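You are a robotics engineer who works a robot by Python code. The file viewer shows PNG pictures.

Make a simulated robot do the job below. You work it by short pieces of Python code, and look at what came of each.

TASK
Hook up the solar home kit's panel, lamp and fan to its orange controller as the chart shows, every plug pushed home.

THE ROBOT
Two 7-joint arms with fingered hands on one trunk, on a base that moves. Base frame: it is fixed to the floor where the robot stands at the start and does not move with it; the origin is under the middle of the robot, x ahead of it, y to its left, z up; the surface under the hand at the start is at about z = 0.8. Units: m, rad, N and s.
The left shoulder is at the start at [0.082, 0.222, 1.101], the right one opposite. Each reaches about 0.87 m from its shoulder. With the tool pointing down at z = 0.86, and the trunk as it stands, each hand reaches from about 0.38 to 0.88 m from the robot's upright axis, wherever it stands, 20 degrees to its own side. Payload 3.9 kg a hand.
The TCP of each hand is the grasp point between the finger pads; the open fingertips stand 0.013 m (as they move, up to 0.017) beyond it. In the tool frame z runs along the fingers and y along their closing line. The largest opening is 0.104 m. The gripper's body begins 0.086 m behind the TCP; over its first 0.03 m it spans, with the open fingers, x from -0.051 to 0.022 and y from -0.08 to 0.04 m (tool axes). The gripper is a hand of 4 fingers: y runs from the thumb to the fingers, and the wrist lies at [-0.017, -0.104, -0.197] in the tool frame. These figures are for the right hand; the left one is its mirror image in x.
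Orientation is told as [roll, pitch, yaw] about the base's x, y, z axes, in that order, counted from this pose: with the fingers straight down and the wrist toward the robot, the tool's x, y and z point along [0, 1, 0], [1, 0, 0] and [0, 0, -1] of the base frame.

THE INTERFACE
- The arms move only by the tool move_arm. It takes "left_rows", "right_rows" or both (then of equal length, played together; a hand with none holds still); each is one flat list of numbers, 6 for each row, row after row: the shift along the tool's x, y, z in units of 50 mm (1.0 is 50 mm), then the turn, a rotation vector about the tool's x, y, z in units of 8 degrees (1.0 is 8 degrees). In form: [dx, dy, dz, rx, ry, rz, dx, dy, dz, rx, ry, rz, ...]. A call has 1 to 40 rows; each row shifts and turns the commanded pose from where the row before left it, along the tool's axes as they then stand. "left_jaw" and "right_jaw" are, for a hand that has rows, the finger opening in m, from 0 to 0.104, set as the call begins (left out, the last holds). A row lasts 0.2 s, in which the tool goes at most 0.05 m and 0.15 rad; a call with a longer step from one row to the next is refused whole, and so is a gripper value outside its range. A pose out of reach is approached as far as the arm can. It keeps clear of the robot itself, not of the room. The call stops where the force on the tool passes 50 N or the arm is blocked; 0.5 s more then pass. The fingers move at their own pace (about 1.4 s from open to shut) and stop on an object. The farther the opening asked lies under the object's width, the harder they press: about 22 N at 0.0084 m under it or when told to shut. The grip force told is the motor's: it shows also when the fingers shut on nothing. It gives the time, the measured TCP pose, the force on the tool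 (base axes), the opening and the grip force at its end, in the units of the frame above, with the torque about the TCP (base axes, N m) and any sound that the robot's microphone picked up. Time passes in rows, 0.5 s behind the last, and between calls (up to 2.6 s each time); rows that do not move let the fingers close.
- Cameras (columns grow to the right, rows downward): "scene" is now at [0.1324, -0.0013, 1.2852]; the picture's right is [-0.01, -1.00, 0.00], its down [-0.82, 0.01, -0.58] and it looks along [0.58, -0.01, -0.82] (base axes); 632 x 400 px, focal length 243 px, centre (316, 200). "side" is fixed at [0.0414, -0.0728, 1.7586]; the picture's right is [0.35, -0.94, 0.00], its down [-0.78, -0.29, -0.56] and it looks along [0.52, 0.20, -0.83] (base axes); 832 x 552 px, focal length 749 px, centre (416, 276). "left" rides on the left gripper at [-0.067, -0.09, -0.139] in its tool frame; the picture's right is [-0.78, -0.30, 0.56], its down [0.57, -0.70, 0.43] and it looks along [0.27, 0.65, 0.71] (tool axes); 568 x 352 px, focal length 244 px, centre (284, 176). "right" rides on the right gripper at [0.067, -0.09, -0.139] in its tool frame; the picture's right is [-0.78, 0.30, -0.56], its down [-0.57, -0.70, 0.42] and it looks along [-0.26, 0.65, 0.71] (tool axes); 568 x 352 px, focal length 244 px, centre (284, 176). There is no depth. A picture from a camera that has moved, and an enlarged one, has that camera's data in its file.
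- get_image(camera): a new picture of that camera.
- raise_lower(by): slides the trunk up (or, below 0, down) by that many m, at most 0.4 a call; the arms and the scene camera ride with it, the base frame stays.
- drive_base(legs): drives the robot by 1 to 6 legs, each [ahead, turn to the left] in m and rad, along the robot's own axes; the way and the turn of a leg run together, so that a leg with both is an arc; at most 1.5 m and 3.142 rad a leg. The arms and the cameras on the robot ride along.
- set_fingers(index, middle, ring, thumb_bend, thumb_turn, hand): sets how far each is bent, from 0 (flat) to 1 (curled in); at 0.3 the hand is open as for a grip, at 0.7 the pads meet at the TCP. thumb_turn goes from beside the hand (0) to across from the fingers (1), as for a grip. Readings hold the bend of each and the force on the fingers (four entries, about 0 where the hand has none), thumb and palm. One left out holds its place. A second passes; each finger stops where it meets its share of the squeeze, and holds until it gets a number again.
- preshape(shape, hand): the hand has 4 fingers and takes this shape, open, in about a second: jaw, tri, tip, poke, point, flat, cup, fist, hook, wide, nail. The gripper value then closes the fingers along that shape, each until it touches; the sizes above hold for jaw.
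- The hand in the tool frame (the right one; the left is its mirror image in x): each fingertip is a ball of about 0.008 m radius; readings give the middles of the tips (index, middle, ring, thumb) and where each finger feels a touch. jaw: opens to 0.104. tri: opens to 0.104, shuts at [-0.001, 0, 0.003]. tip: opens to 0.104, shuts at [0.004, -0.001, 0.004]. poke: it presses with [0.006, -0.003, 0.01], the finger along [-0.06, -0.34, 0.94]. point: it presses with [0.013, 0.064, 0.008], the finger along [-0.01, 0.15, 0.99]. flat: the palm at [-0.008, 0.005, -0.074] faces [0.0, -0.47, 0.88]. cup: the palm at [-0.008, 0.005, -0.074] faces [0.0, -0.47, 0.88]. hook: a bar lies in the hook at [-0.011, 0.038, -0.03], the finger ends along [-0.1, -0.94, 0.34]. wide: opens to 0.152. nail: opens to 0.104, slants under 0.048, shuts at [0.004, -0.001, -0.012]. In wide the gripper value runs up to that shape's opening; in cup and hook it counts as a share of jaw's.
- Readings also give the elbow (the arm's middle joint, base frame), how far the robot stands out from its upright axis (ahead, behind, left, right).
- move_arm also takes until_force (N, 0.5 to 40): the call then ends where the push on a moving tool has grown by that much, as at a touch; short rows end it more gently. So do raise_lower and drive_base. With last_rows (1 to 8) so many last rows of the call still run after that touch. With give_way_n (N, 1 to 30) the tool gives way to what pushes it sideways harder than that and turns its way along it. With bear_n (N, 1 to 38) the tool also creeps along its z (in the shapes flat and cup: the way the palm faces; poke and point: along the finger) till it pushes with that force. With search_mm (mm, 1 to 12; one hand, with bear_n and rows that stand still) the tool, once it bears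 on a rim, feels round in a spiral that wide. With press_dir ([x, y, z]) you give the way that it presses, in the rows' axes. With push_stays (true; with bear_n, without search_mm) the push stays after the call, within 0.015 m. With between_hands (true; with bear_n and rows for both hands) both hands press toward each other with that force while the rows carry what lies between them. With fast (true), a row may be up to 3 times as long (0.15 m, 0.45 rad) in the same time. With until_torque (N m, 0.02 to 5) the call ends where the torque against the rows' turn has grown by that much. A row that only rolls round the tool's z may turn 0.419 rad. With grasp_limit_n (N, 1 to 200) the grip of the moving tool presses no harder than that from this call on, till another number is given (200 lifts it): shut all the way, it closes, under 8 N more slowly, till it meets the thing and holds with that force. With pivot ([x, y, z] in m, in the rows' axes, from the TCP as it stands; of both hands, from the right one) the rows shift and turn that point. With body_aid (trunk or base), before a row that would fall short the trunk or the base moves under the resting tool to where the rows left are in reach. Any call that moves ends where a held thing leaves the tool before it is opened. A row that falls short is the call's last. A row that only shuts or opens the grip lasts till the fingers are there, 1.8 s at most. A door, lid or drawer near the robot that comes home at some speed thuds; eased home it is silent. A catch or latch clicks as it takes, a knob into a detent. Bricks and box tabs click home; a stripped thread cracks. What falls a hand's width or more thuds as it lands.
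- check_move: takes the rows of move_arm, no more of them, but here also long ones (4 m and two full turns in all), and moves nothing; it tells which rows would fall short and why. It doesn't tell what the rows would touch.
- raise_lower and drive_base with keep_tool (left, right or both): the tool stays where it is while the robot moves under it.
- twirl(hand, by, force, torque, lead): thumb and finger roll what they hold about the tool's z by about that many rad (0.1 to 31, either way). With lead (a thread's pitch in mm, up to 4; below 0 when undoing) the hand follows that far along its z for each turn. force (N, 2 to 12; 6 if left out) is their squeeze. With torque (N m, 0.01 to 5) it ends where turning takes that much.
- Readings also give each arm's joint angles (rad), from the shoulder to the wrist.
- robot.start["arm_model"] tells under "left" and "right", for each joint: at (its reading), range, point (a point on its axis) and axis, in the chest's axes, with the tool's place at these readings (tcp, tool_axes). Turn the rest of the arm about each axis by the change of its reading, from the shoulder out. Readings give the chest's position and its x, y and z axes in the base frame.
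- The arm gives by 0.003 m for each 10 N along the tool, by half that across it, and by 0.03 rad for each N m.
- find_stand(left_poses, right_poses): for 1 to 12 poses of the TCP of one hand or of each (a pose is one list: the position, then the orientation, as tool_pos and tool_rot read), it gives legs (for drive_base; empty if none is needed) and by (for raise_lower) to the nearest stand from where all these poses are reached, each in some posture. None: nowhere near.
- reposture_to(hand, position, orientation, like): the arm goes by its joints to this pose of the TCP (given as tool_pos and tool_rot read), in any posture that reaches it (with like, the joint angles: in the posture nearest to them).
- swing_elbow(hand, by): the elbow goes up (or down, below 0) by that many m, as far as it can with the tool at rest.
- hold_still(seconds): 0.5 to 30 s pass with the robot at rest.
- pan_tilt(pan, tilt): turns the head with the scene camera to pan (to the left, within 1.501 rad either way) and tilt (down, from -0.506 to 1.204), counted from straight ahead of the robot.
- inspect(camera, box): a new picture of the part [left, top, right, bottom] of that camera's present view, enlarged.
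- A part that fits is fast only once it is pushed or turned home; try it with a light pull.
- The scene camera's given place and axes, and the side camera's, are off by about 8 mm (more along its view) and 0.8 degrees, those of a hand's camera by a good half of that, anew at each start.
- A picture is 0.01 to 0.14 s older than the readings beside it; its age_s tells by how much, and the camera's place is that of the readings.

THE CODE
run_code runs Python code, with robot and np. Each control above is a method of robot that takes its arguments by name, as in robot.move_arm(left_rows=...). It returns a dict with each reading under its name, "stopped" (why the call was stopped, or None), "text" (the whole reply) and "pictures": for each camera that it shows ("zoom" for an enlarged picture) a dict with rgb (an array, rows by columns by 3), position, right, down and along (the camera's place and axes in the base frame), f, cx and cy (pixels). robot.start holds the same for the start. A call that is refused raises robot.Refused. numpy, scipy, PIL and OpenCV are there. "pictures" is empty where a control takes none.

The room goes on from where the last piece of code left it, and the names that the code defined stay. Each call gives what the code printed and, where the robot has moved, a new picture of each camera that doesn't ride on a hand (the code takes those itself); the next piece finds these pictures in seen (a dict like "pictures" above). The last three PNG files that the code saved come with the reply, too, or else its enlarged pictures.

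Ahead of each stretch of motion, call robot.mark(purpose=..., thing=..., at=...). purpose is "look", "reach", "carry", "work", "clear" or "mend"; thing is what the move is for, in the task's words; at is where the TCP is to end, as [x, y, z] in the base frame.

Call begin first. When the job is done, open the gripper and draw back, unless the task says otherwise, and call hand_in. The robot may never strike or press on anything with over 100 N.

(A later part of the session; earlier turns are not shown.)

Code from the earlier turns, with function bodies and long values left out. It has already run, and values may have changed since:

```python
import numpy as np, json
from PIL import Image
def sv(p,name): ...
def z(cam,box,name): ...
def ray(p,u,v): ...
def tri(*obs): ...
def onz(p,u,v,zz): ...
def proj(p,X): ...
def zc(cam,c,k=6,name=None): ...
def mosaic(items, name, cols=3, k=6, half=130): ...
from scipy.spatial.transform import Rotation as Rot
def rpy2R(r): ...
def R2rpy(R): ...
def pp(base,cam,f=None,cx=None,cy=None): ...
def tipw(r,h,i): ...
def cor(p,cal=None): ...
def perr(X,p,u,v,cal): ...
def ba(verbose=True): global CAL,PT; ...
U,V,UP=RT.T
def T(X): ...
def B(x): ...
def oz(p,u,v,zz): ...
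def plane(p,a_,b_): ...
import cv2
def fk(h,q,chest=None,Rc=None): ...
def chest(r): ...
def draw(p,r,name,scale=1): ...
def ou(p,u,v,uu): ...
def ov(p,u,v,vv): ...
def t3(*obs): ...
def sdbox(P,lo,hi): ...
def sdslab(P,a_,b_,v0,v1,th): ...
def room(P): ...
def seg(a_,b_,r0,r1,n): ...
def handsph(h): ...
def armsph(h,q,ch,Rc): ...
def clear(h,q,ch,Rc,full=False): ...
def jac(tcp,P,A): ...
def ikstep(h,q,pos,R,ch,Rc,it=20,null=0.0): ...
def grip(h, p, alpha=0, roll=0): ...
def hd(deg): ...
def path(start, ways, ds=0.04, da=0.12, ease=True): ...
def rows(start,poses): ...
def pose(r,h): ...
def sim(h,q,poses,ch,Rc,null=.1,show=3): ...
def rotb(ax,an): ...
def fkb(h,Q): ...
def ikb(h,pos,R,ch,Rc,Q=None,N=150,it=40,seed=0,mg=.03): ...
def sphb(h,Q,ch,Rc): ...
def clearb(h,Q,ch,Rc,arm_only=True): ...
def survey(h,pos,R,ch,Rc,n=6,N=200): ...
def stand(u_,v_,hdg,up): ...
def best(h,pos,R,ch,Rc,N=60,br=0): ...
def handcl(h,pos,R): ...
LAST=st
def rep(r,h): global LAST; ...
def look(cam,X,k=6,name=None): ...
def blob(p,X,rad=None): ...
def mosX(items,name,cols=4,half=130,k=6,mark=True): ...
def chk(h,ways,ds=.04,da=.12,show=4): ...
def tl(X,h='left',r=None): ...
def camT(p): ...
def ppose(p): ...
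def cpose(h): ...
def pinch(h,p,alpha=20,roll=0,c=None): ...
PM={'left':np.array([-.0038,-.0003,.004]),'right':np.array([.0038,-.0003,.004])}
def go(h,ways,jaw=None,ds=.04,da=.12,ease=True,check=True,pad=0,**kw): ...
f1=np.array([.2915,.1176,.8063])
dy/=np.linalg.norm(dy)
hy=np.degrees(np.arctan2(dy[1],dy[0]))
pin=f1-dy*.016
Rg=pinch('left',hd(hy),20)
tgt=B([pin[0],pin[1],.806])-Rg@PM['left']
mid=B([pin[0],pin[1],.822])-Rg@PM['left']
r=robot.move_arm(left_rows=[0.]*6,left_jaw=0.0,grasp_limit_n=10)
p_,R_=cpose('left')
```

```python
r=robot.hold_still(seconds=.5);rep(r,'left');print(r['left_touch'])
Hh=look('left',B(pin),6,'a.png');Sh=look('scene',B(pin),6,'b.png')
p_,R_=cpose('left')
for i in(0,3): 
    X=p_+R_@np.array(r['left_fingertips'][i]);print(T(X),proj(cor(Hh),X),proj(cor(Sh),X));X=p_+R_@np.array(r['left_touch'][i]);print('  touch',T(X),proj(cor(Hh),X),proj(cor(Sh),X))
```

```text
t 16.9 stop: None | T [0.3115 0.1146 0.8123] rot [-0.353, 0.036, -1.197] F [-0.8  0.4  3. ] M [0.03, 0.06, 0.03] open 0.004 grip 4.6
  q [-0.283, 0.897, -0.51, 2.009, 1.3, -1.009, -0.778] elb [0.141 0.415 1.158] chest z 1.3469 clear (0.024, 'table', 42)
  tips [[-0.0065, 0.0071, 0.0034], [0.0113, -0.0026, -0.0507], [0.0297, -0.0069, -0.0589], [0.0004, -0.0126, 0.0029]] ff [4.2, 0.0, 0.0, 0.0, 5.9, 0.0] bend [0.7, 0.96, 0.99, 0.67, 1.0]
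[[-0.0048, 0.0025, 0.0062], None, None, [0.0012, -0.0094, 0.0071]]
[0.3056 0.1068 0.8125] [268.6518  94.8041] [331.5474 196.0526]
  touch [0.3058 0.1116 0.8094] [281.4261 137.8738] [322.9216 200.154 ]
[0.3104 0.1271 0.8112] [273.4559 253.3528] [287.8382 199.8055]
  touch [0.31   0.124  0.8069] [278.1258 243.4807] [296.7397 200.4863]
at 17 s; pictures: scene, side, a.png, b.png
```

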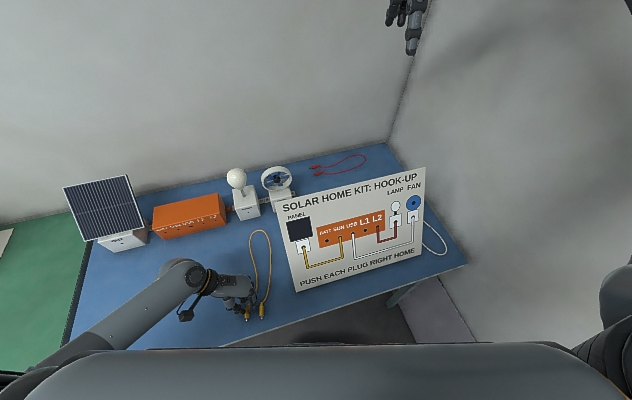

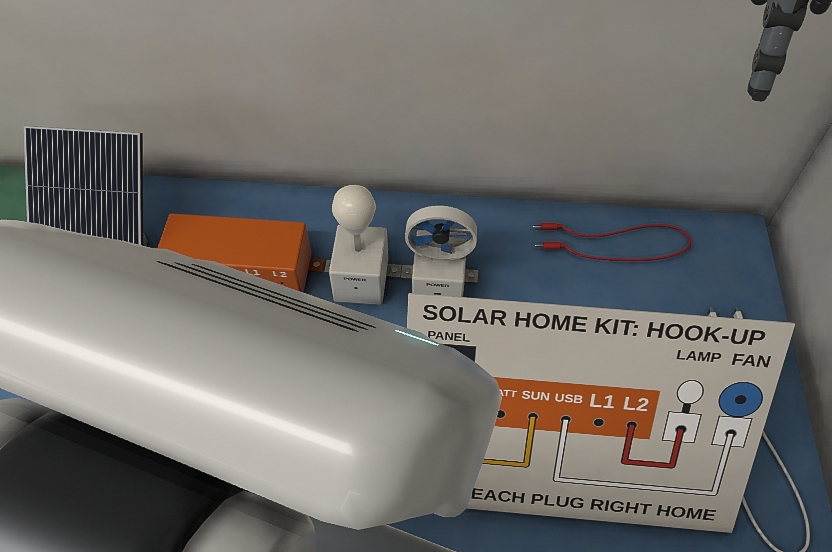

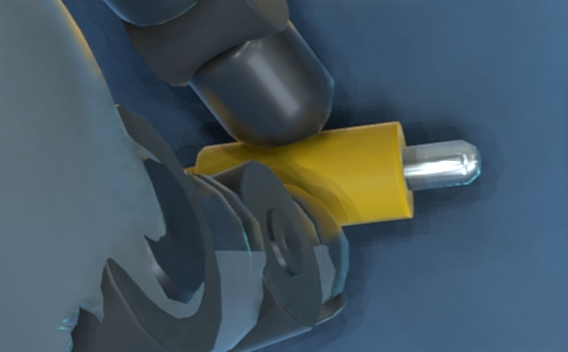

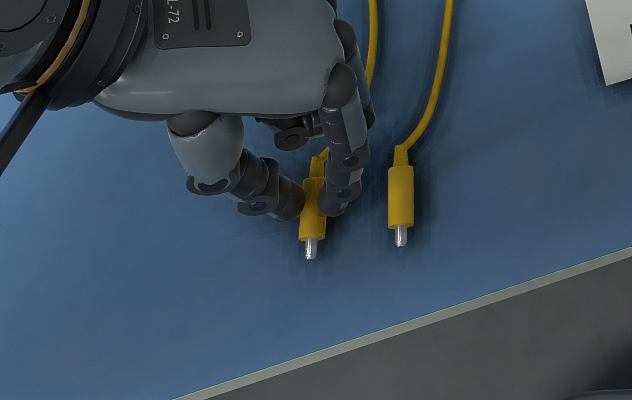

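```python
import datetime;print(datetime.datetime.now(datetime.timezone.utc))
p_,R_=cpose('left')
robot.mark(purpose='carry',thing="yellow cable's plug for the panel",at=[float(x) for x in B([.58,.462,.848])])
r=go('left',[(p_+[0,0,.012],R_)],jaw=0.0,ds=.004,ease=False,grasp_limit_n=200,pad=1);print(r['left_touch'])
Hh=look('left',B(pin)+[0,0,.012],6,'a.png');Sh=look('scene',B(pin)+[0,0,.012],6,'b.png')
```

```text
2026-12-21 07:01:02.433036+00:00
sim q [-0.28  0.93 -0.51  2.04  1.32 -1.   -0.75] worst (0.027, 'table', 42, 0) rows 4
t 18.4 stop: stopped in row 5 (left hand): the held thing left the tool; the commanded pose is now the measured one | T [0.3101 0.1159 0.8235] rot [-0.353, 0.036, -1.197] F [ 0.6  0.6 -0.3] M [-0.04, -0.01, -0.02] open 0.0 grip 5.9
  q [-0.293, 0.915, -0.496, 2.046, 1.304, -1.016, -0.759] elb [0.139 0.421 1.164] chest z 1.3469 clear (0.035, 'table', 42)
  tips [[-0.0073, 0.004, 0.004], [0.0117, -0.0037, -0.0453], [0.0299, -0.0072, -0.0544], [-0.0004, -0.0077, 0.0027]] ff [0.0, 0.0, 0.0, 0.1, 0.0, 0.0] bend [0.7, 0.93, 0.95, 0.7, 1.0]
   ["left joints allow a turn about the tool's z of: [3.142, -2.094]", 'stopped in row 5 (left hand): the held thing left the tool; the commanded pose is now the measured one']
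  cpose [0.3109 0.1136 0.824 ] off mm [-1.3 -1.  -1.7] deg [ 0.22 -0.06 -0.15]
Traceback (most recent call last):
  File "code33", line 5, in <module>
    r=go('left',[(p_+[0,0,.012],R_)],jaw=0.0,ds=.004,ease=False,grasp_limit_n=200,pad=1);print(r['left_touch'])
                                                                                               ~^^^^^^^^^^^^^^
KeyError: 'left_touch'
at 18 s; pictures: scene, side
```

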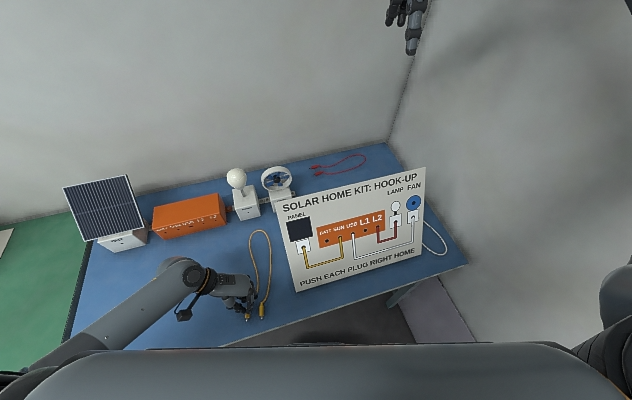

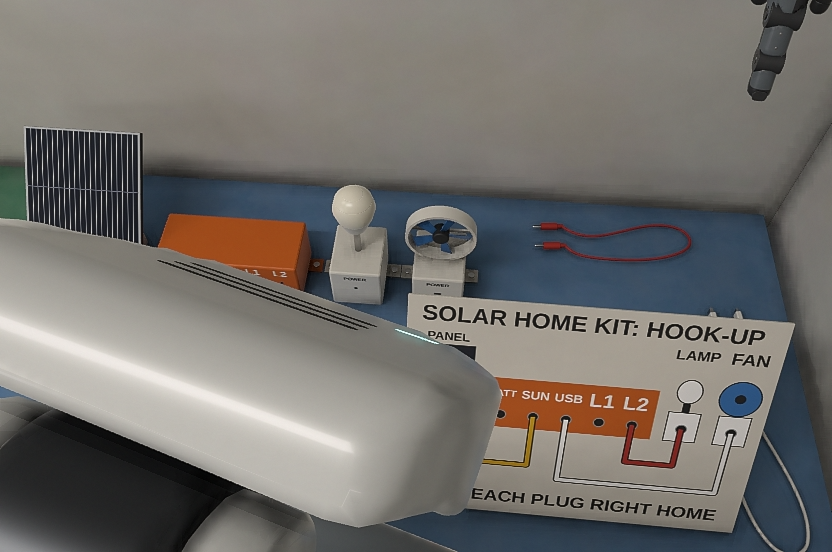

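```python
Hh=look('left',B(pin),4,'a.png');Sh=look('scene',B(pin),6,'b.png')
p_,R_=cpose('left')
for i in(0,3): 
    X=p_+R_@np.array(r['left_fingertips'][i]);print(T(X),proj(cor(Hh),X),proj(cor(Sh),X))
```

```text
[0.3031 0.1089 0.8226] [278.0066 105.3184] [323.2695 199.0842]
[0.3089 0.1212 0.8219] [265.1693 174.1999] [295.4963 194.908 ]
at 18 s; pictures: a.png, b.png
```

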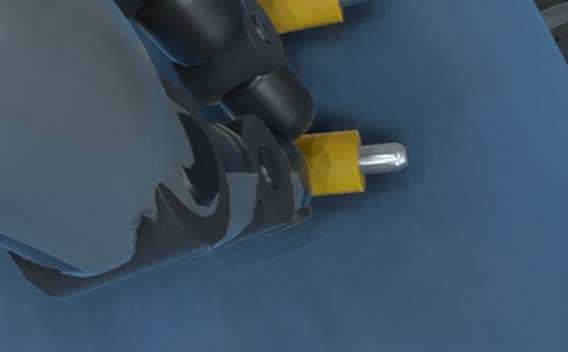

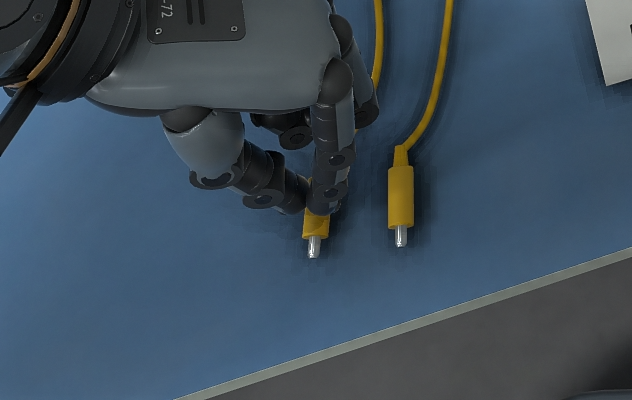

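```python
f1=t3((Hh,361,160),(Sh,315,236));tp=t3((Hh,407,156),(Sh,313.5,257));print(f1,tp)
f1=oz(Hh,361,160,.8057);tp=oz(Hh,407,156,.8057);print(f1,tp)
hy=168.5;dy=hd(hy);pin=f1-dy*.0165;print(pin)
NM={'left':np.array([-.0048,-.0006,-.012]),'right':np.array([.0048,-.0006,-.012])}
def nailR(h,p,yaw=7,alpha=0,roll=0): return pinch(h,p,alpha,roll,c=[np.sin(np.radians(yaw))*(1 if h=='right' else -1),np.cos(np.radians(yaw)),0])
Rg=nailR('left',dy)
def at(h,Xt,R,m=None): return B(Xt)-R@(NM[h] if m is None else m)
robot.mark(purpose='mend',thing="yellow cable's plug for the panel",at=[float(x) for x in at('left',[pin[0],pin[1],.811],Rg)])
r=go('left',[(at('left',[pin[0],pin[1]+.001,.845],Rg),Rg)],ds=.01,da=.1)
r=robot.preshape(shape='nail',hand='left')
r=robot.move_arm(left_rows=[0.]*6,left_jaw=.0225);rep(r,'left')
p_,R_=cpose('left');print([T(p_+R_@np.array(t)) for t in r['left_fingertips']])
Hh=look('left',B(pin)+[0,0,.02],3,'a.png');Sh=look('scene',B(pin)+[0,0,.02],6,'b.png')
```

```text
(array([0.2917, 0.1177, 0.808 ]), [0.0001, 0.0001]) (array([0.2831, 0.1196, 0.8076]), [0.0, 0.0])
[0.2916 0.1166 0.8057] [0.283  0.1187 0.8057]
[0.3078 0.1133 0.8057]
sim q [-0.42  1.   -0.54  2.21  1.06 -0.79 -0.93] worst (0.037, 'table', 42, 0) rows 6
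t 20.1 stop: None | T [0.3104 0.1154 0.8313] rot [-0.002, -0.002, -1.368] F [-0.3  0.4 -0.2] M [0.02, 0.03, 0.02] open 0.0 grip 21.9
  q [-0.442, 0.974, -0.51, 2.206, 1.059, -0.81, -0.953] elb [0.106 0.435 1.183] chest z 1.3469 clear (0.055, 'table', 37)
  tips [[-0.0062, -0.0082, -0.0013], [0.0117, -0.0027, -0.0569], [0.0299, -0.005, -0.064], [0.0049, 0.0034, -0.0022]] ff [0.1, 0.0, 0.0, 0.0, 0.1, 0.1] bend [0.74, 1.0, 1.0, 0.76, 1.0]
   ["left joints allow a turn about the tool's z of: [4.014, -1.222]"]
  cpose [0.3126 0.1144 0.8316] off mm [ 0.1  1.1 -1.4] deg [-0.08  0.15  0.19]
t 23.6 stop: None | T [0.3105 0.1154 0.8313] rot [-0.002, -0.002, -1.368] F [-0.1  0.5  0.1] M [-0.01, -0.01, 0.0] open 0.022 grip 0.1
  q [-0.442, 0.974, -0.51, 2.206, 1.061, -0.81, -0.953] elb [0.106 0.435 1.183] chest z 1.3469 clear (0.055, 'table', 37)
  tips [[-0.0088, 0.0162, -0.013], [0.0107, -0.0034, -0.0469], [0.0299, -0.0074, -0.0552], [-0.0007, -0.0182, -0.0139]] ff [0.1, 0.0, 0.1, 0.0, 0.0, 0.0] bend [0.73, 0.93, 0.96, 0.5, 1.0]
   ["left joints allow a turn about the tool's z of: [4.014, -1.222]"]
[array([0.3028, 0.0989, 0.8446]), array([0.3238, 0.1171, 0.8784]), array([0.3432, 0.1196, 0.8867]), array([0.3134, 0.1326, 0.8454])]
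at 24 s; pictures: scene, side, a.png, b.png
```

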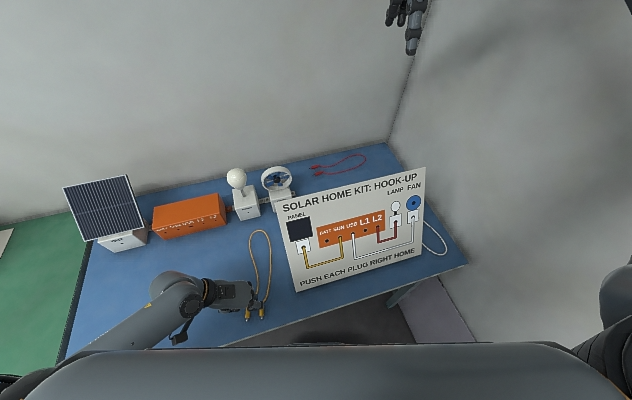

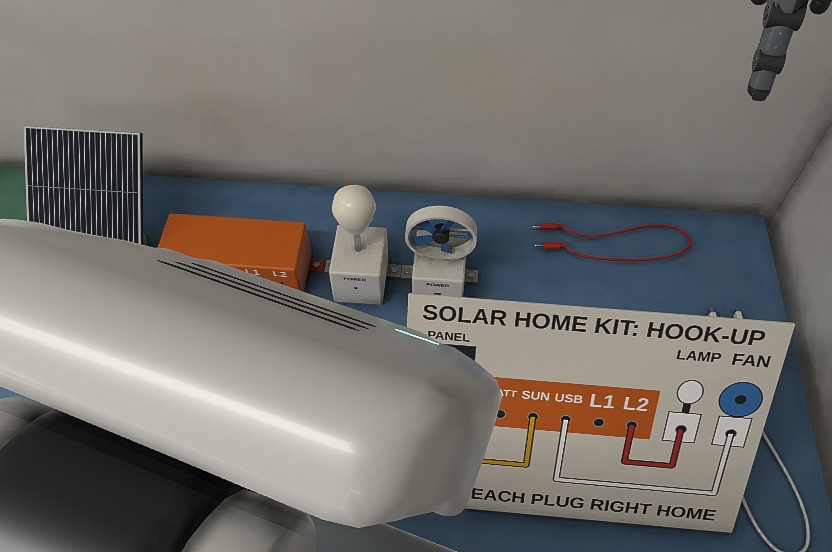

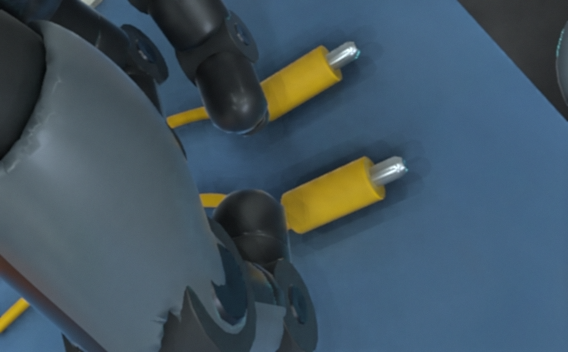

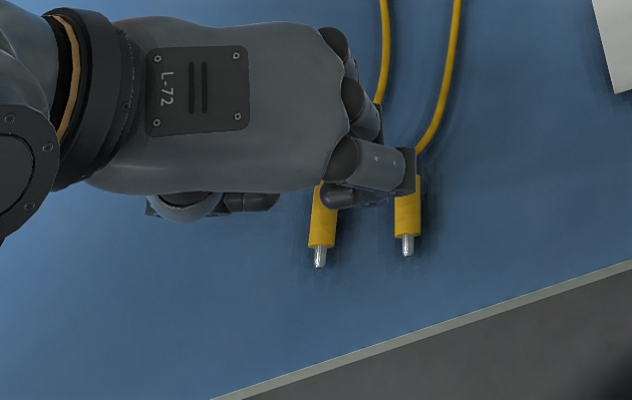

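```python
f1=oz(Hh,372,180,.8057);tp=oz(Hh,405,165,.8057);en=oz(Sh,323,188,.8057);print(f1,tp,oz(Sh,321,245,.8057),oz(Sh,319,266,.8057),en)
pin=f1-dy*.0165;print(pin)
mt=(np.array(r['left_fingertips'][0])+np.array(r['left_fingertips'][3]))/2;print(mt)
r=go('left',[(at('left',[pin[0],pin[1]+.0012,.828],Rg,mt),Rg),(at('left',[pin[0],pin[1]+.0012,.806],Rg,mt),Rg)],ds=.004,ease=False,until_force=3.0);print(r.get('left_touch'))
p_,R_=cpose('left');print([T(p_+R_@np.array(t)) for t in r['left_fingertips']])
Hh=look('left',B(pin)+[0,0,.005],4,'a.png');Sh=look('scene',B(pin),6,'b.png')
```

```text
[0.2932 0.1175 0.8057] [0.2838 0.1197 0.8057] [0.2925 0.118  0.8057] [0.2838 0.1201 0.8057] [0.3172 0.1138 0.8057]
[0.3094 0.1142 0.8057]
[-0.0047 -0.001  -0.0135]
sim q [-0.35  0.95 -0.62  2.07  1.07 -0.73 -0.99] worst (0.016, 'table', 37, 9) rows 10
t 25.9 stop: stopped in row 9 (left hand): the force on the tool changed by as much as was asked; the commanded pose now lies on the row's line, as far along as the tool got | T [0.3118 0.1131 0.8028] rot [-0.004, -0.003, -1.368] F [0.2 0.9 0.9] M [-0.03, 0.0, -0.02] open 0.0231 grip 0.0
  q [-0.4, 0.927, -0.56, 2.114, 1.061, -0.782, -0.998] elb [0.107 0.427 1.172] chest z 1.3469 clear (0.028, 'table', 37)
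  tips [[-0.0093, 0.0178, -0.012], [0.0108, -0.0023, -0.0453], [0.0299, -0.0076, -0.0537], [-0.0011, -0.0202, -0.0122]] ff [1.1, 0.0, 0.0, 0.1, 0.0, 0.0] bend [0.72, 0.93, 0.95, 0.5, 1.0]
   ["left joints allow a turn about the tool's z of: [4.014, -1.222]", "stopped in row 9 (left hand): the force on the tool changed by as much as was asked; the commanded pose now lies on the row's line, as far along as the tool got"]
  cpose [0.3131 0.1119 0.8049] off mm [-0.9 -2.2 12.4] deg [-0.3   0.17  0.2 ]
[[-0.0109, 0.0349, -0.0077], None, None, None]
[array([0.3026, 0.0949, 0.817 ]), array([0.3242, 0.1136, 0.8502]), array([0.3437, 0.1175, 0.8585]), array([0.3136, 0.1321, 0.817 ])]
at 26 s; pictures: scene, side, a.png, b.png
```

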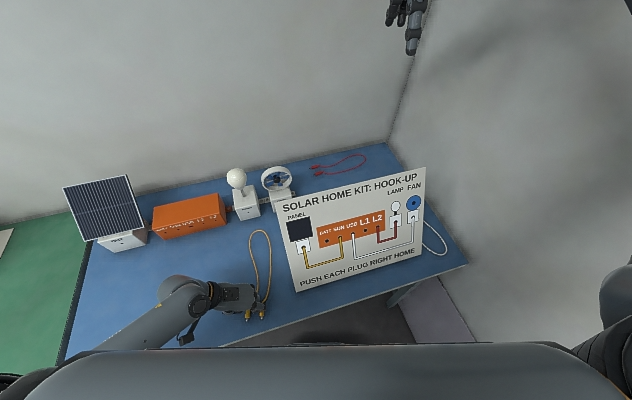

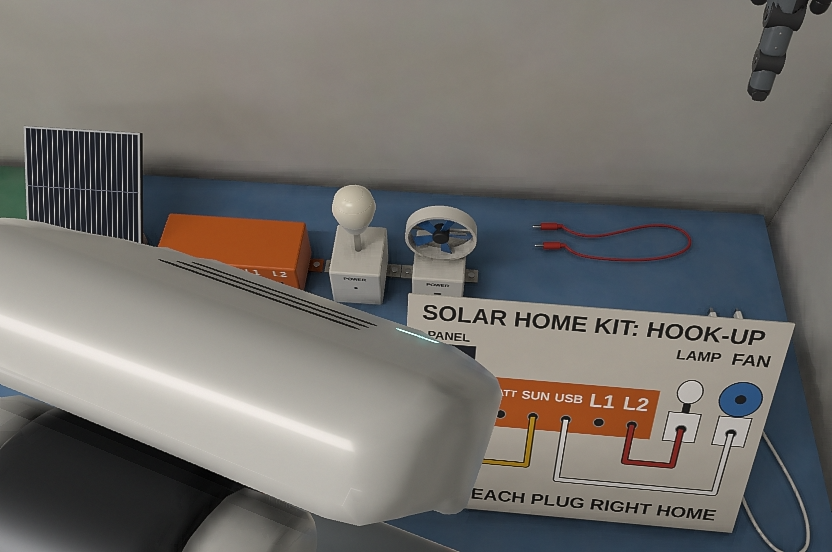

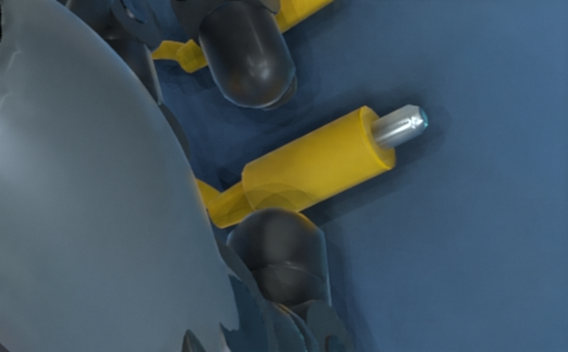

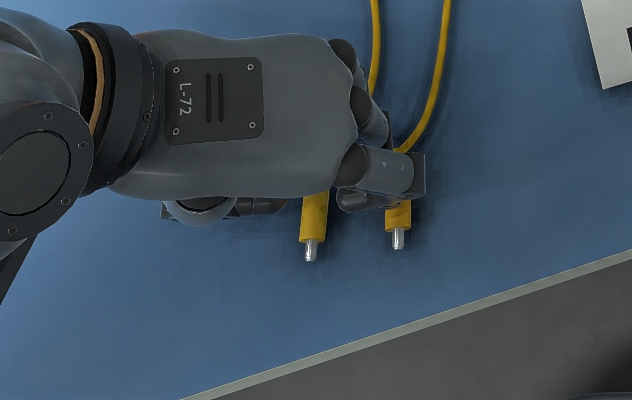

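```python
p_,R_=cpose('left');lf=B([dy[1],-dy[0],0]);print(T(lf))
P=[(p_+lf*a_+[0,0,b_],R_) for a_,b_ in((.0012,0),(.0025,0),(.0045,0),(.0065,-.001),(.008,-.0025),(.0095,-.004),(.0105,-.006),(.0105,-.0075),(.0105,-.009))]
r=robot.move_arm(left_rows=rows((p_,R_),P),left_jaw=.019,until_force=3.0);rep(r,'left');print(r.get('left_touch'))
p_,R_=cpose('left');print(T(p_),[T(p_+R_@np.array(t)) for t in r['left_fingertips']])
Hh=look('left',B(pin)+[0,0,.005],4,'a.png');Sh=look('scene',B(pin),6,'b.png')
```

```text
[0.1994 0.9799 0.    ]
t 28.6 stop: stopped in row 9 (left hand): the force on the tool changed by as much as was asked; the commanded pose now lies on the row's line, as far along as the tool got | T [0.3161 0.1242 0.7958] rot [-0.002, -0.002, -1.368] F [-0.4 -0.5  0.7] M [0.01, 0.01, 0.0] open 0.0193 grip 0.0
  q [-0.393, 0.939, -0.555, 2.079, 1.107, -0.768, -1.044] elb [0.115 0.427 1.176] chest z 1.3469 clear (0.02, 'table', 37)
  tips [[-0.0093, 0.0166, -0.0119], [0.0108, -0.0023, -0.0453], [0.0299, -0.0076, -0.0537], [-0.0011, -0.0186, -0.0128]] ff [0.1, 0.0, 0.1, 0.0, 1.2, 0.0] bend [0.72, 0.93, 0.95, 0.5, 1.0]
   ["left joints allow a turn about the tool's z of: [4.014, -1.222]", "stopped in row 9 (left hand): the force on the tool changed by as much as was asked; the commanded pose now lies on the row's line, as far along as the tool got"]
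[None, None, None, [-0.0055, -0.0139, -0.0032]]
[0.3161 0.1228 0.7968] [array([0.3055, 0.107 , 0.8087]), array([0.3271, 0.1244, 0.842 ]), array([0.3466, 0.1282, 0.8504]), array([0.3164, 0.1414, 0.8095])]
at 29 s; pictures: scene, side, a.png, b.png
```

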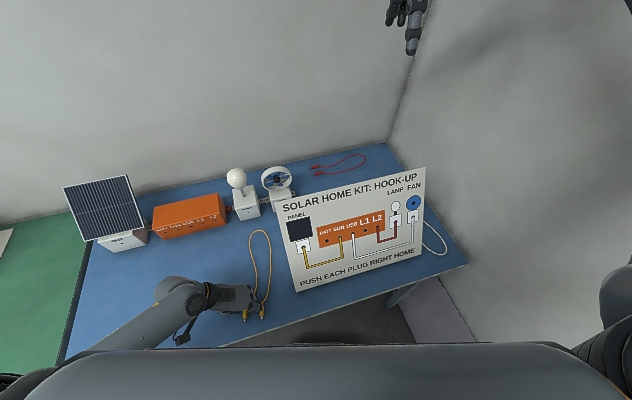

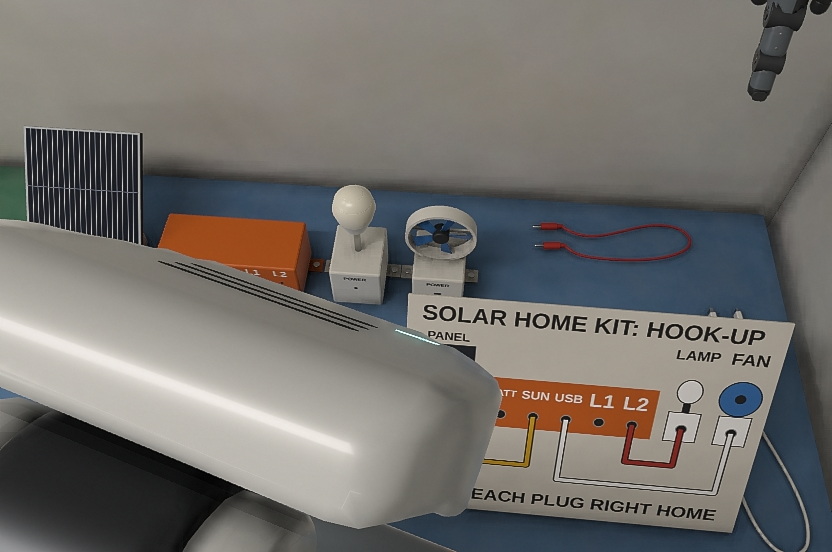

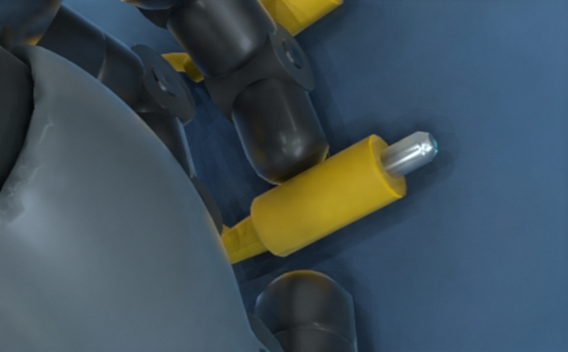

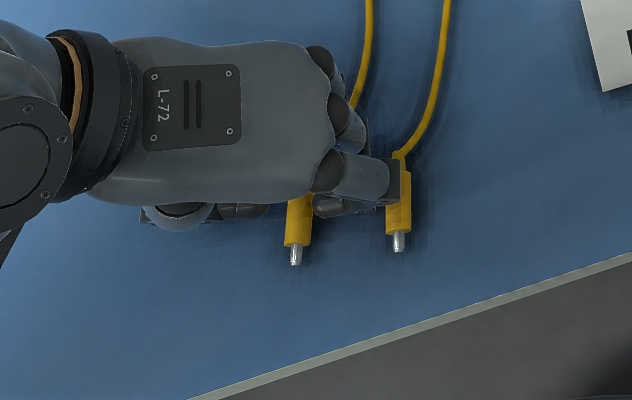

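```python
r=robot.move_arm(left_rows=[0.]*6,left_jaw=0.0,grasp_limit_n=5,bear_n=3);rep(r,'left');print(r.get('left_touch'))
p_,R_=cpose('left');print(T(p_),[T(p_+R_@np.array(t)) for t in r['left_fingertips']])
Hh=look('left',p_+[0,0,.01],5,'a.png');Sh=look('scene',p_,6,'b.png')
```

```text
t 29.9 stop: None | T [0.315  0.1234 0.7942] rot [-0.002, -0.002, -1.368] F [-0.6  1.1  2.1] M [-0.01, 0.0, 0.0] open 0.0093 grip 5.0
  q [-0.394, 0.939, -0.555, 2.077, 1.108, -0.764, -1.045] elb [0.115 0.427 1.176] chest z 1.347 clear (0.019, 'table', 37)
  tips [[-0.0084, 0.0098, -0.013], [0.011, -0.0032, -0.0506], [0.0297, -0.0077, -0.0593], [-0.0007, -0.0127, -0.0141]] ff [3.3, 0.0, 0.0, 0.0, 3.6, 0.0] bend [0.75, 0.96, 0.98, 0.5, 1.0]
   ["left joints allow a turn about the tool's z of: [4.014, -1.222]"]
[[-0.0068, 0.0049, -0.0104], None, None, [-0.003, -0.0078, -0.0124]]
[0.3167 0.124  0.7957] [array([0.3076, 0.1149, 0.8088]), array([0.3281, 0.1265, 0.8463]), array([0.3471, 0.1296, 0.855 ]), array([0.317 , 0.1368, 0.8098])]
at 30 s; pictures: scene, side, a.png, b.png
```

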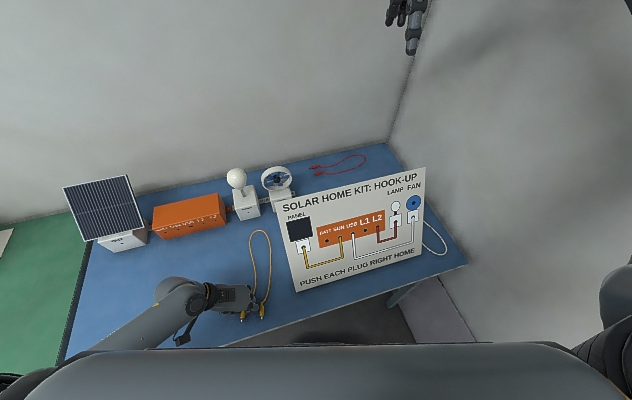

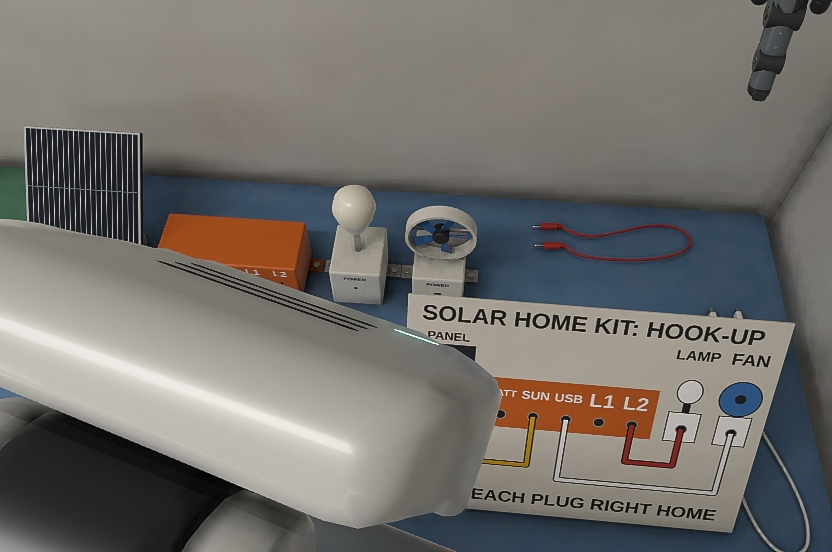

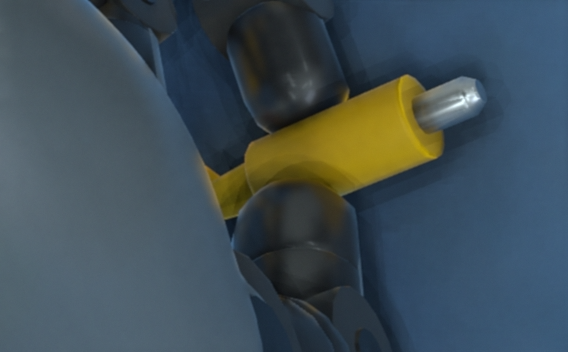

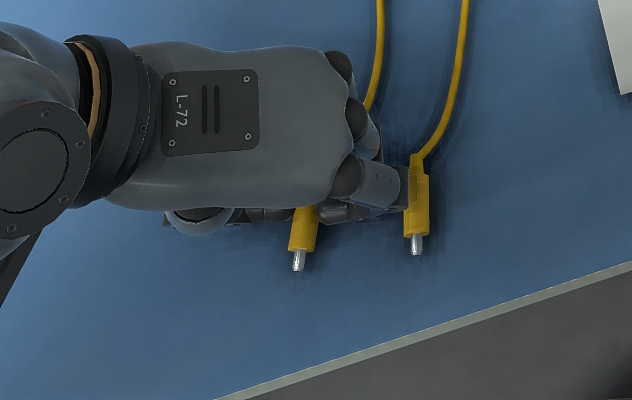

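```python
robot.mark(purpose='carry',thing="yellow cable's plug for the panel",at=[float(x) for x in B([.58,.462,.835])])
r=robot.move_arm(left_rows=[0,0,-.1,0,0,0]+[0,0,-.16,0,0,0]*3);rep(r,'left');print(r.get('left_touch'))
p_,R_=cpose('left');print(T(p_),[T(p_+R_@np.array(t)) for t in r['left_fingertips']])
Hh=look('left',p_+[0,0,.01],5,'a.png');Sh=look('scene',p_,6,'b.png')
```

```text
t 31.1 stop: None | T [0.3166 0.1245 0.8251] rot [-0.001, -0.002, -1.376] F [ 0.2 -0.2  0. ] M [0.0, 0.0, 0.01] open 0.0063 grip 5.6
  q [-0.424, 0.997, -0.511, 2.173, 1.115, -0.792, -0.997] elb [0.118 0.439 1.188] chest z 1.3469 clear (0.048, 'table', 37)
  tips [[-0.0083, 0.0091, -0.012], [0.0112, -0.0023, -0.0553], [0.0297, -0.0056, -0.0634], [0.0005, -0.0129, -0.0133]] ff [3.6, 0.1, 0.1, 0.0, 3.9, 0.0] bend [0.75, 1.0, 1.0, 0.5, 1.0]
   ["left joints allow a turn about the tool's z of: [4.014, -1.222]"]
[[-0.0035, 0.0033, -0.005], None, None, [-0.0024, -0.0067, -0.0059]]
[0.3172 0.1235 0.8268] [array([0.3081, 0.1151, 0.8388]), array([0.3286, 0.1249, 0.882 ]), array([0.3474, 0.1266, 0.8901]), array([0.3188, 0.1363, 0.84  ])]
at 31 s; pictures: scene, side, a.png, b.png
```

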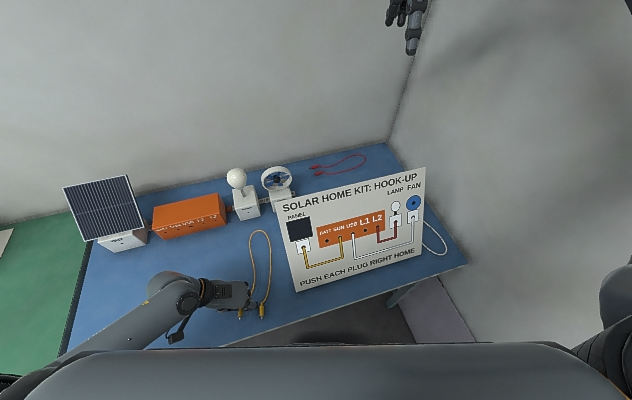

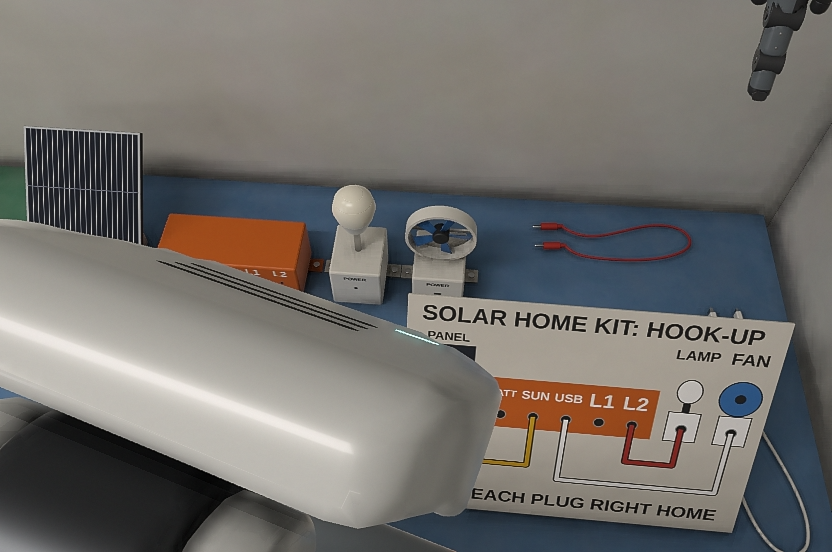

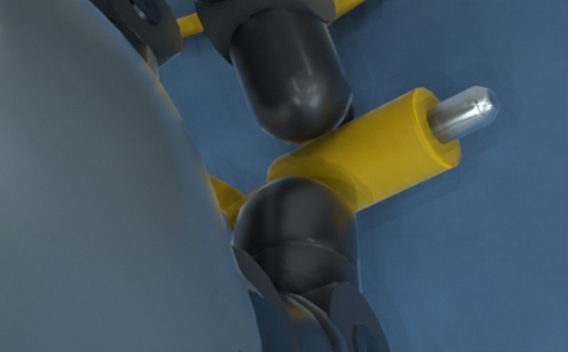

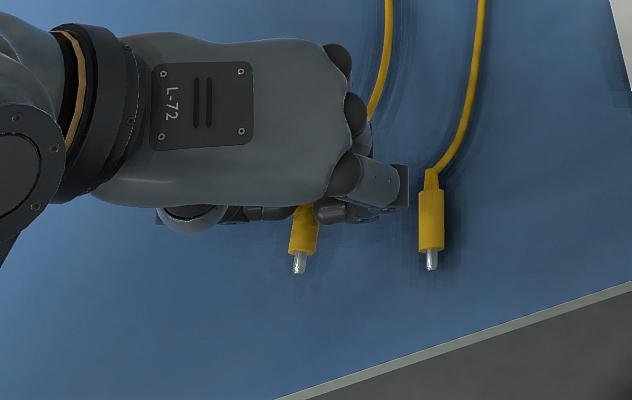

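```python
DIM={'y':(.0253,.00625,.0092,.00275),'r':(.027,.0059,.0135,.00175)}
def overlay(p,f,d,kind,name,col=(255,0,255)):
    L,Rb,Lp,Rp=DIM[kind];im=np.ascontiguousarray(np.asarray(p['rgb'])).copy();q=cor(p);d=d/np.linalg.norm(d)
    e1=np.cross(d,[0,0,1]);e1/=np.linalg.norm(e1);e2=np.cross(d,e1)
    for s,rr in((0,Rb),(-L,Rb),(0,Rp),(Lp-.0015,Rp)):
        pts=np.array([proj(q,f+d*s+rr*(np.cos(t)*e1+np.sin(t)*e2))-.5 for t in np.linspace(0,2*np.pi,40)])
        cv2.polylines(im,[(pts*16).astype(np.int32)],True,col,1,cv2.LINE_AA,4)
    cv2.circle(im,tuple(((proj(q,f+d*Lp)-.5)*16).astype(int)),24,col,-1,cv2.LINE_AA,4)
    if name: Image.fromarray(im).save(name)
    return im
def w3(*obs): return tri(*[(cor(p),u,v) for p,u,v in obs])
F_,e=w3((Hh,437,128),(Sh,302,250));Tp,e2=w3((Hh,493,102),(Sh,299,273));print(e,e2)
print('front',R_.T@(F_-p_),'tip',R_.T@(Tp-p_),'dir',R_.T@(Tp-F_)/np.linalg.norm(Tp-F_),np.linalg.norm(Tp-F_))
overlay(Hh,F_,Tp-F_,'y','a.png');overlay(Sh,F_,Tp-F_,'y','b.png')
```

```text
[0.0002, 0.0002] [0.0002, 0.0002]
front [-0.0223 -0.0054 -0.0062] tip [-0.0313 -0.0071 -0.0063] dir [-0.9836 -0.1802 -0.0117] 0.009179802110252117
at 31 s; pictures: a.png, b.png
```

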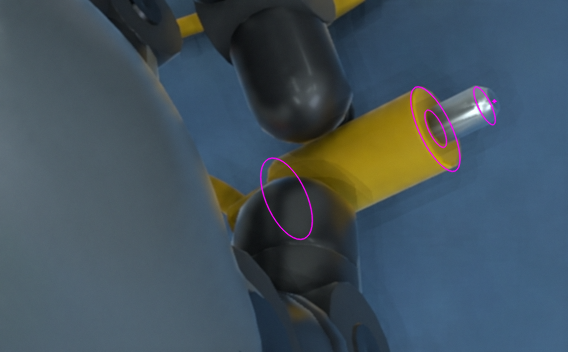

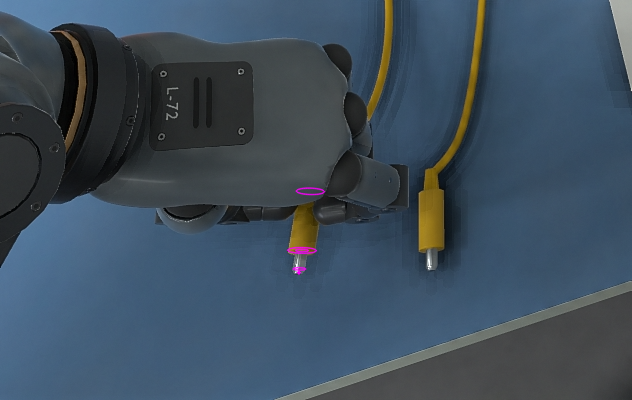

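```python
r=robot.move_arm(left_rows=[0.]*12,left_jaw=0.0,grasp_limit_n=12);rep(r,'left');print(r.get('left_touch'))
p_,R_=cpose('left')
Hh=look('left',p_+[0,0,.01],5,'a.png');Sh=look('scene',p_,6,'b.png')
```

```text
t 31.9 stop: None | T [0.3167 0.1244 0.8248] rot [-0.001, -0.002, -1.376] F [ 0.   0.  -0.2] M [0.01, 0.02, -0.01] open 0.0044 grip 11.8
  q [-0.424, 0.995, -0.511, 2.173, 1.115, -0.792, -0.997] elb [0.118 0.439 1.188] chest z 1.3469 clear (0.048, 'table', 37)
  tips [[-0.0075, 0.0092, -0.0113], [0.0104, -0.0025, -0.0574], [0.0298, -0.0044, -0.0642], [0.0005, -0.0129, -0.0133]] ff [10.5, 0.0, 0.0, 0.0, 10.6, 0.0] bend [0.74, 1.0, 1.0, 0.5, 1.0]
   ["left joints allow a turn about the tool's z of: [4.014, -1.222]"]
[[-0.0026, 0.0038, -0.0043], None, None, [-0.0037, -0.0079, -0.005]]
at 32 s; pictures: scene, side, a.png, b.png
```

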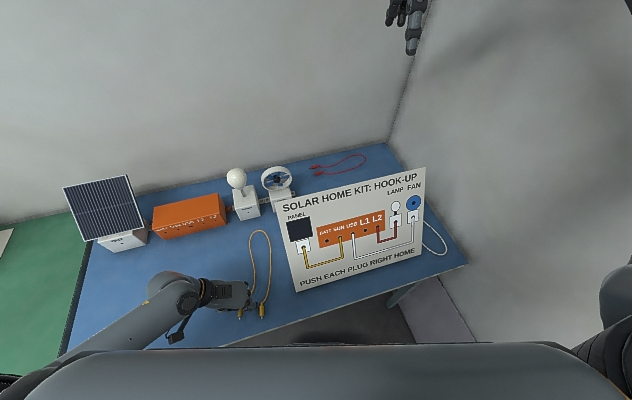

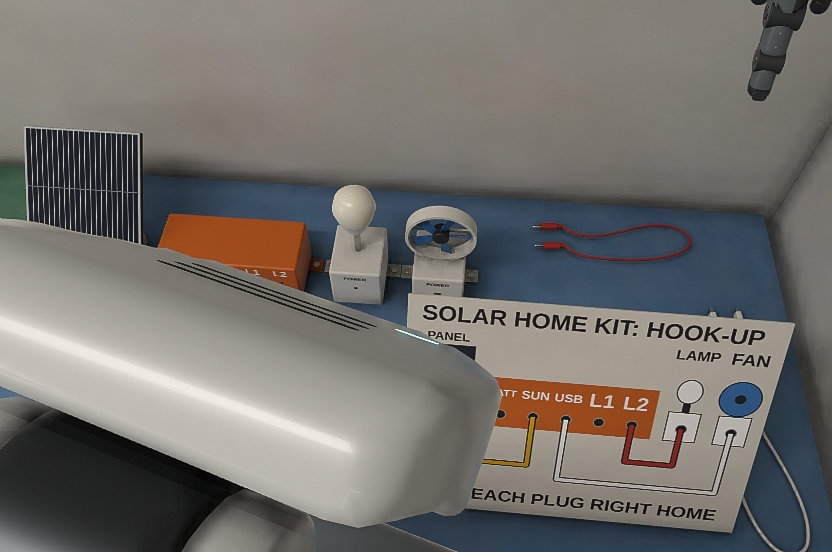

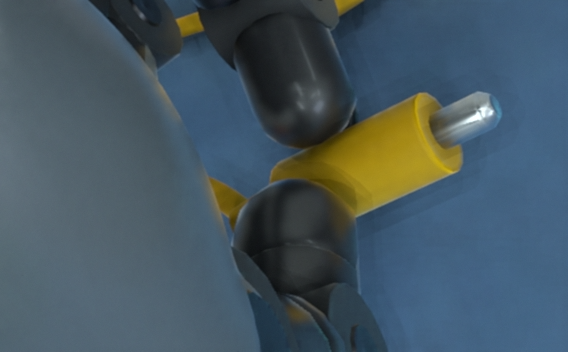

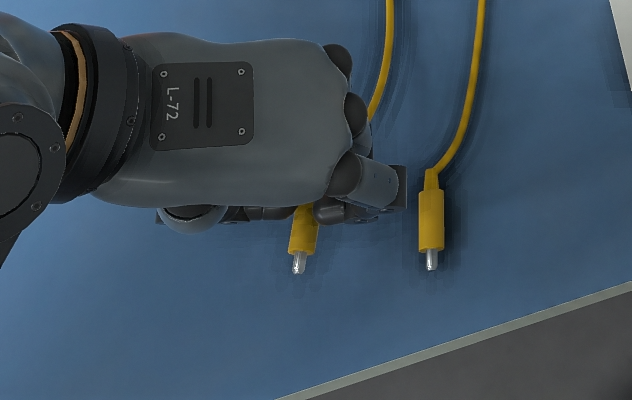

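```python
def plugtool(pF,pT,p_,R_):
    F_,e=w3(*pF);Tp,e2=w3(*pT);d=(Tp-F_)/np.linalg.norm(Tp-F_);print('res',e,e2,'pin',np.linalg.norm(Tp-F_).round(4),'tip',R_.T@(Tp-p_),'dir',R_.T@d);return R_.T@(Tp-p_),R_.T@d
tT,dT=plugtool([(Hh,440,133),(Sh,302,250)],[(Hh,496,107),(Sh,299,273)],p_,R_)
def aim(tT,dT,X,p=(1,0,0),roll=0,up=None):
    # tool pose that puts the plug's tip at X (table frame), pointing along p; tool z as near straight down as can be, then rolled about p
    p=B(p);p/=np.linalg.norm(p);d=dT/np.linalg.norm(dT);z1=np.array([0,0,1.]) if up is None else -np.array(up,float);z1=z1-(z1@d)*d;z1/=np.linalg.norm(z1)
    dn=-UP-(-UP@p)*p;dn/=np.linalg.norm(dn)
    R=Rot.from_rotvec(p*np.radians(roll)).as_matrix()@np.c_[p,dn,np.cross(p,dn)]@np.c_[d,z1,np.cross(d,z1)].T
    return B(X)-R@tT,R
so=T(PT['OUT']);print(so)
W=[aim(tT,dT,[.31,.15,.88],hd(200)),aim(tT,dT,[.41,.30,.89],hd(280)),aim(tT,dT,so+[-.11,0,.015])]
chk('left',W+[aim(tT,dT,so+[-.015,0,0]),aim(tT,dT,so+[.009,0,0])],show=3)
```

```text
res [0.0002, 0.0002] [0.0002, 0.0002] pin 0.0092 tip [-0.0311 -0.0074 -0.0053] dir [-0.9838 -0.179  -0.0134]
[0.6148 0.4622 0.846 ]
0 [0.319 0.127 0.831] [-0.45  1.   -0.49  2.19  1.08 -0.77 -0.94] err 0.000 (0.054, 'table', 37) elb [0.11 0.44 1.19]
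3 [0.332 0.145 0.865] [-0.66  0.95 -0.33  2.31  0.85 -0.69 -0.58] err 0.000 (0.088, 'table', 37) elb [0.06 0.44 1.21]
6 [0.346 0.171 0.877] [-0.8   0.8  -0.24  2.34  0.58 -0.66 -0.26] err 0.000 (0.1, 'table', 37) elb [0.01 0.42 1.2 ]
9 [0.362 0.211 0.881] [-0.87  0.61 -0.15  2.32  0.36 -0.68 -0.02] err 0.000 (0.104, 'table', 37) elb [-0.03  0.38  1.19]
12 [0.379 0.259 0.884] [-0.87  0.38 -0.05  2.29  0.2  -0.75  0.16] err 0.000 (0.106, 'table', 37) elb [-0.06  0.33  1.16]
15 [0.396 0.306 0.885] [-0.79  0.17  0.06  2.23  0.03 -0.86  0.34] err 0.000 (0.108, 'table', 37) elb [-0.05  0.28  1.13]
18 [0.412 0.346 0.885] [-0.66  0.03  0.16  2.15 -0.17 -0.98  0.57] err 0.000 (0.108, 'table', 37) elb [-0.03  0.24  1.1 ]
21 [0.426 0.381 0.881] [-0.51 -0.03  0.25  2.03 -0.35 -1.11  0.84] err 0.000 (0.104, 'table', 37) elb [0.01 0.22 1.08]
24 [0.441 0.415 0.873] [-0.34 -0.02  0.34  1.88 -0.47 -1.27  1.12] err 0.000 (0.096, 'table', 37) elb [0.06 0.22 1.06]
27 [0.458 0.446 0.863] [-0.14  0.02  0.45  1.67 -0.55 -1.42  1.37] err 0.000 (0.086, 'table', 37) elb [0.12 0.22 1.06]
30 [0.503 0.467 0.849] [ 0.08  0.12  0.54  1.36 -0.59 -1.48  1.56] err 0.000 (0.072, 'table', 37) elb [0.19 0.23 1.06]
33 [0.592 0.464 0.841] [ 0.36  0.28  0.51  0.92 -0.58 -1.4   1.67] err 0.000 (0.006, 'pbase', 37) elb [0.28 0.24 1.1 ]
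worst (0.006, 'pbase', 37, 33) rows 34
every row is in reach
left fingertips at the last pose, as now bent (base frame): [[0.442, 0.62, 0.852], [0.43, 0.602, 0.898], [0.415, 0.591, 0.905], [0.445, 0.597, 0.854]]
at 32 s; pictures: scene, side
```

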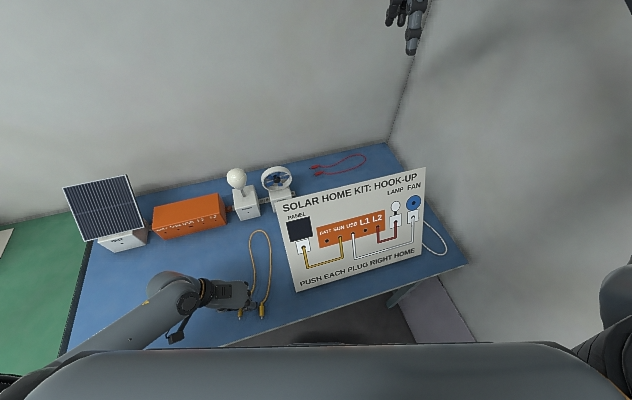

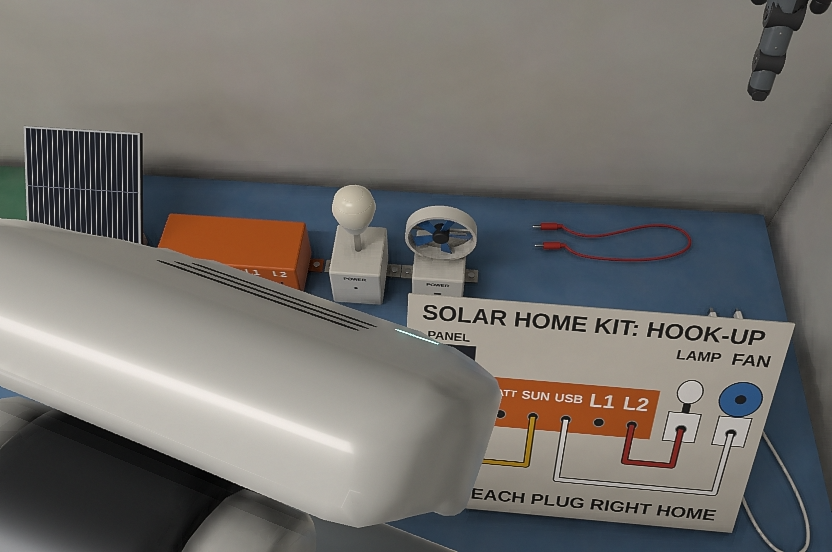

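```python
robot.mark(purpose='carry',thing="yellow cable's plug for the panel",at=[float(x) for x in aim(tT,dT,so+[-.012,0,0])[0]])
r=go('left',W,pad=1);print(r.get('left_touch'))
p_,R_=cpose('left')
Hh=look('left',p_+R_@tT*.6,5,'a.png');Ho=look('left',PT['OUT'],5,'b.png');print(blob(Ho,PT['OUT']));Sh=look('scene',p_,4,'c.png')
```

```text
sim q [ 0.    0.06  0.54  1.5  -0.6  -1.5   1.52] worst (0.055, 'table', 37, 0) rows 31
t 38.5 stop: None | T [0.4719 0.467  0.8553] rot [0.009, -0.001, 2.036] F [ 0.1 -0.4  0.2] M [-0.02, 0.02, 0.0] open 0.0035 grip 12.1
  q [-0.113, 0.225, 0.349, 1.529, -0.394, -1.573, 1.669] elb [0.143 0.27  1.064] chest z 1.3469 clear (0.078, 'table', 37)
  tips [[-0.0075, 0.0092, -0.0113], [0.0104, -0.0025, -0.0574], [0.0298, -0.0044, -0.0642], [0.0005, -0.0129, -0.0133]] ff [10.0, 0.1, 0.1, 0.1, 10.1, 0.0] bend [0.75, 1.0, 1.0, 0.5, 1.0]
   ["left joints allow a turn about the tool's z of: [1.92, -1.92]"]
  cpose [0.4729 0.4656 0.8549] off mm [ 0.   1.7 -1.2] deg [ 0.04 -0.27  0.32]
[[-0.0032, 0.0033, -0.0035], None, None, [-0.0031, -0.0063, -0.0044]]
(np.float64(311.96270928462707), np.float64(196.83561643835617), array([329.0409, 176.5443]))
at 38 s; pictures: scene, side, a.png, b.png, c.png
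```

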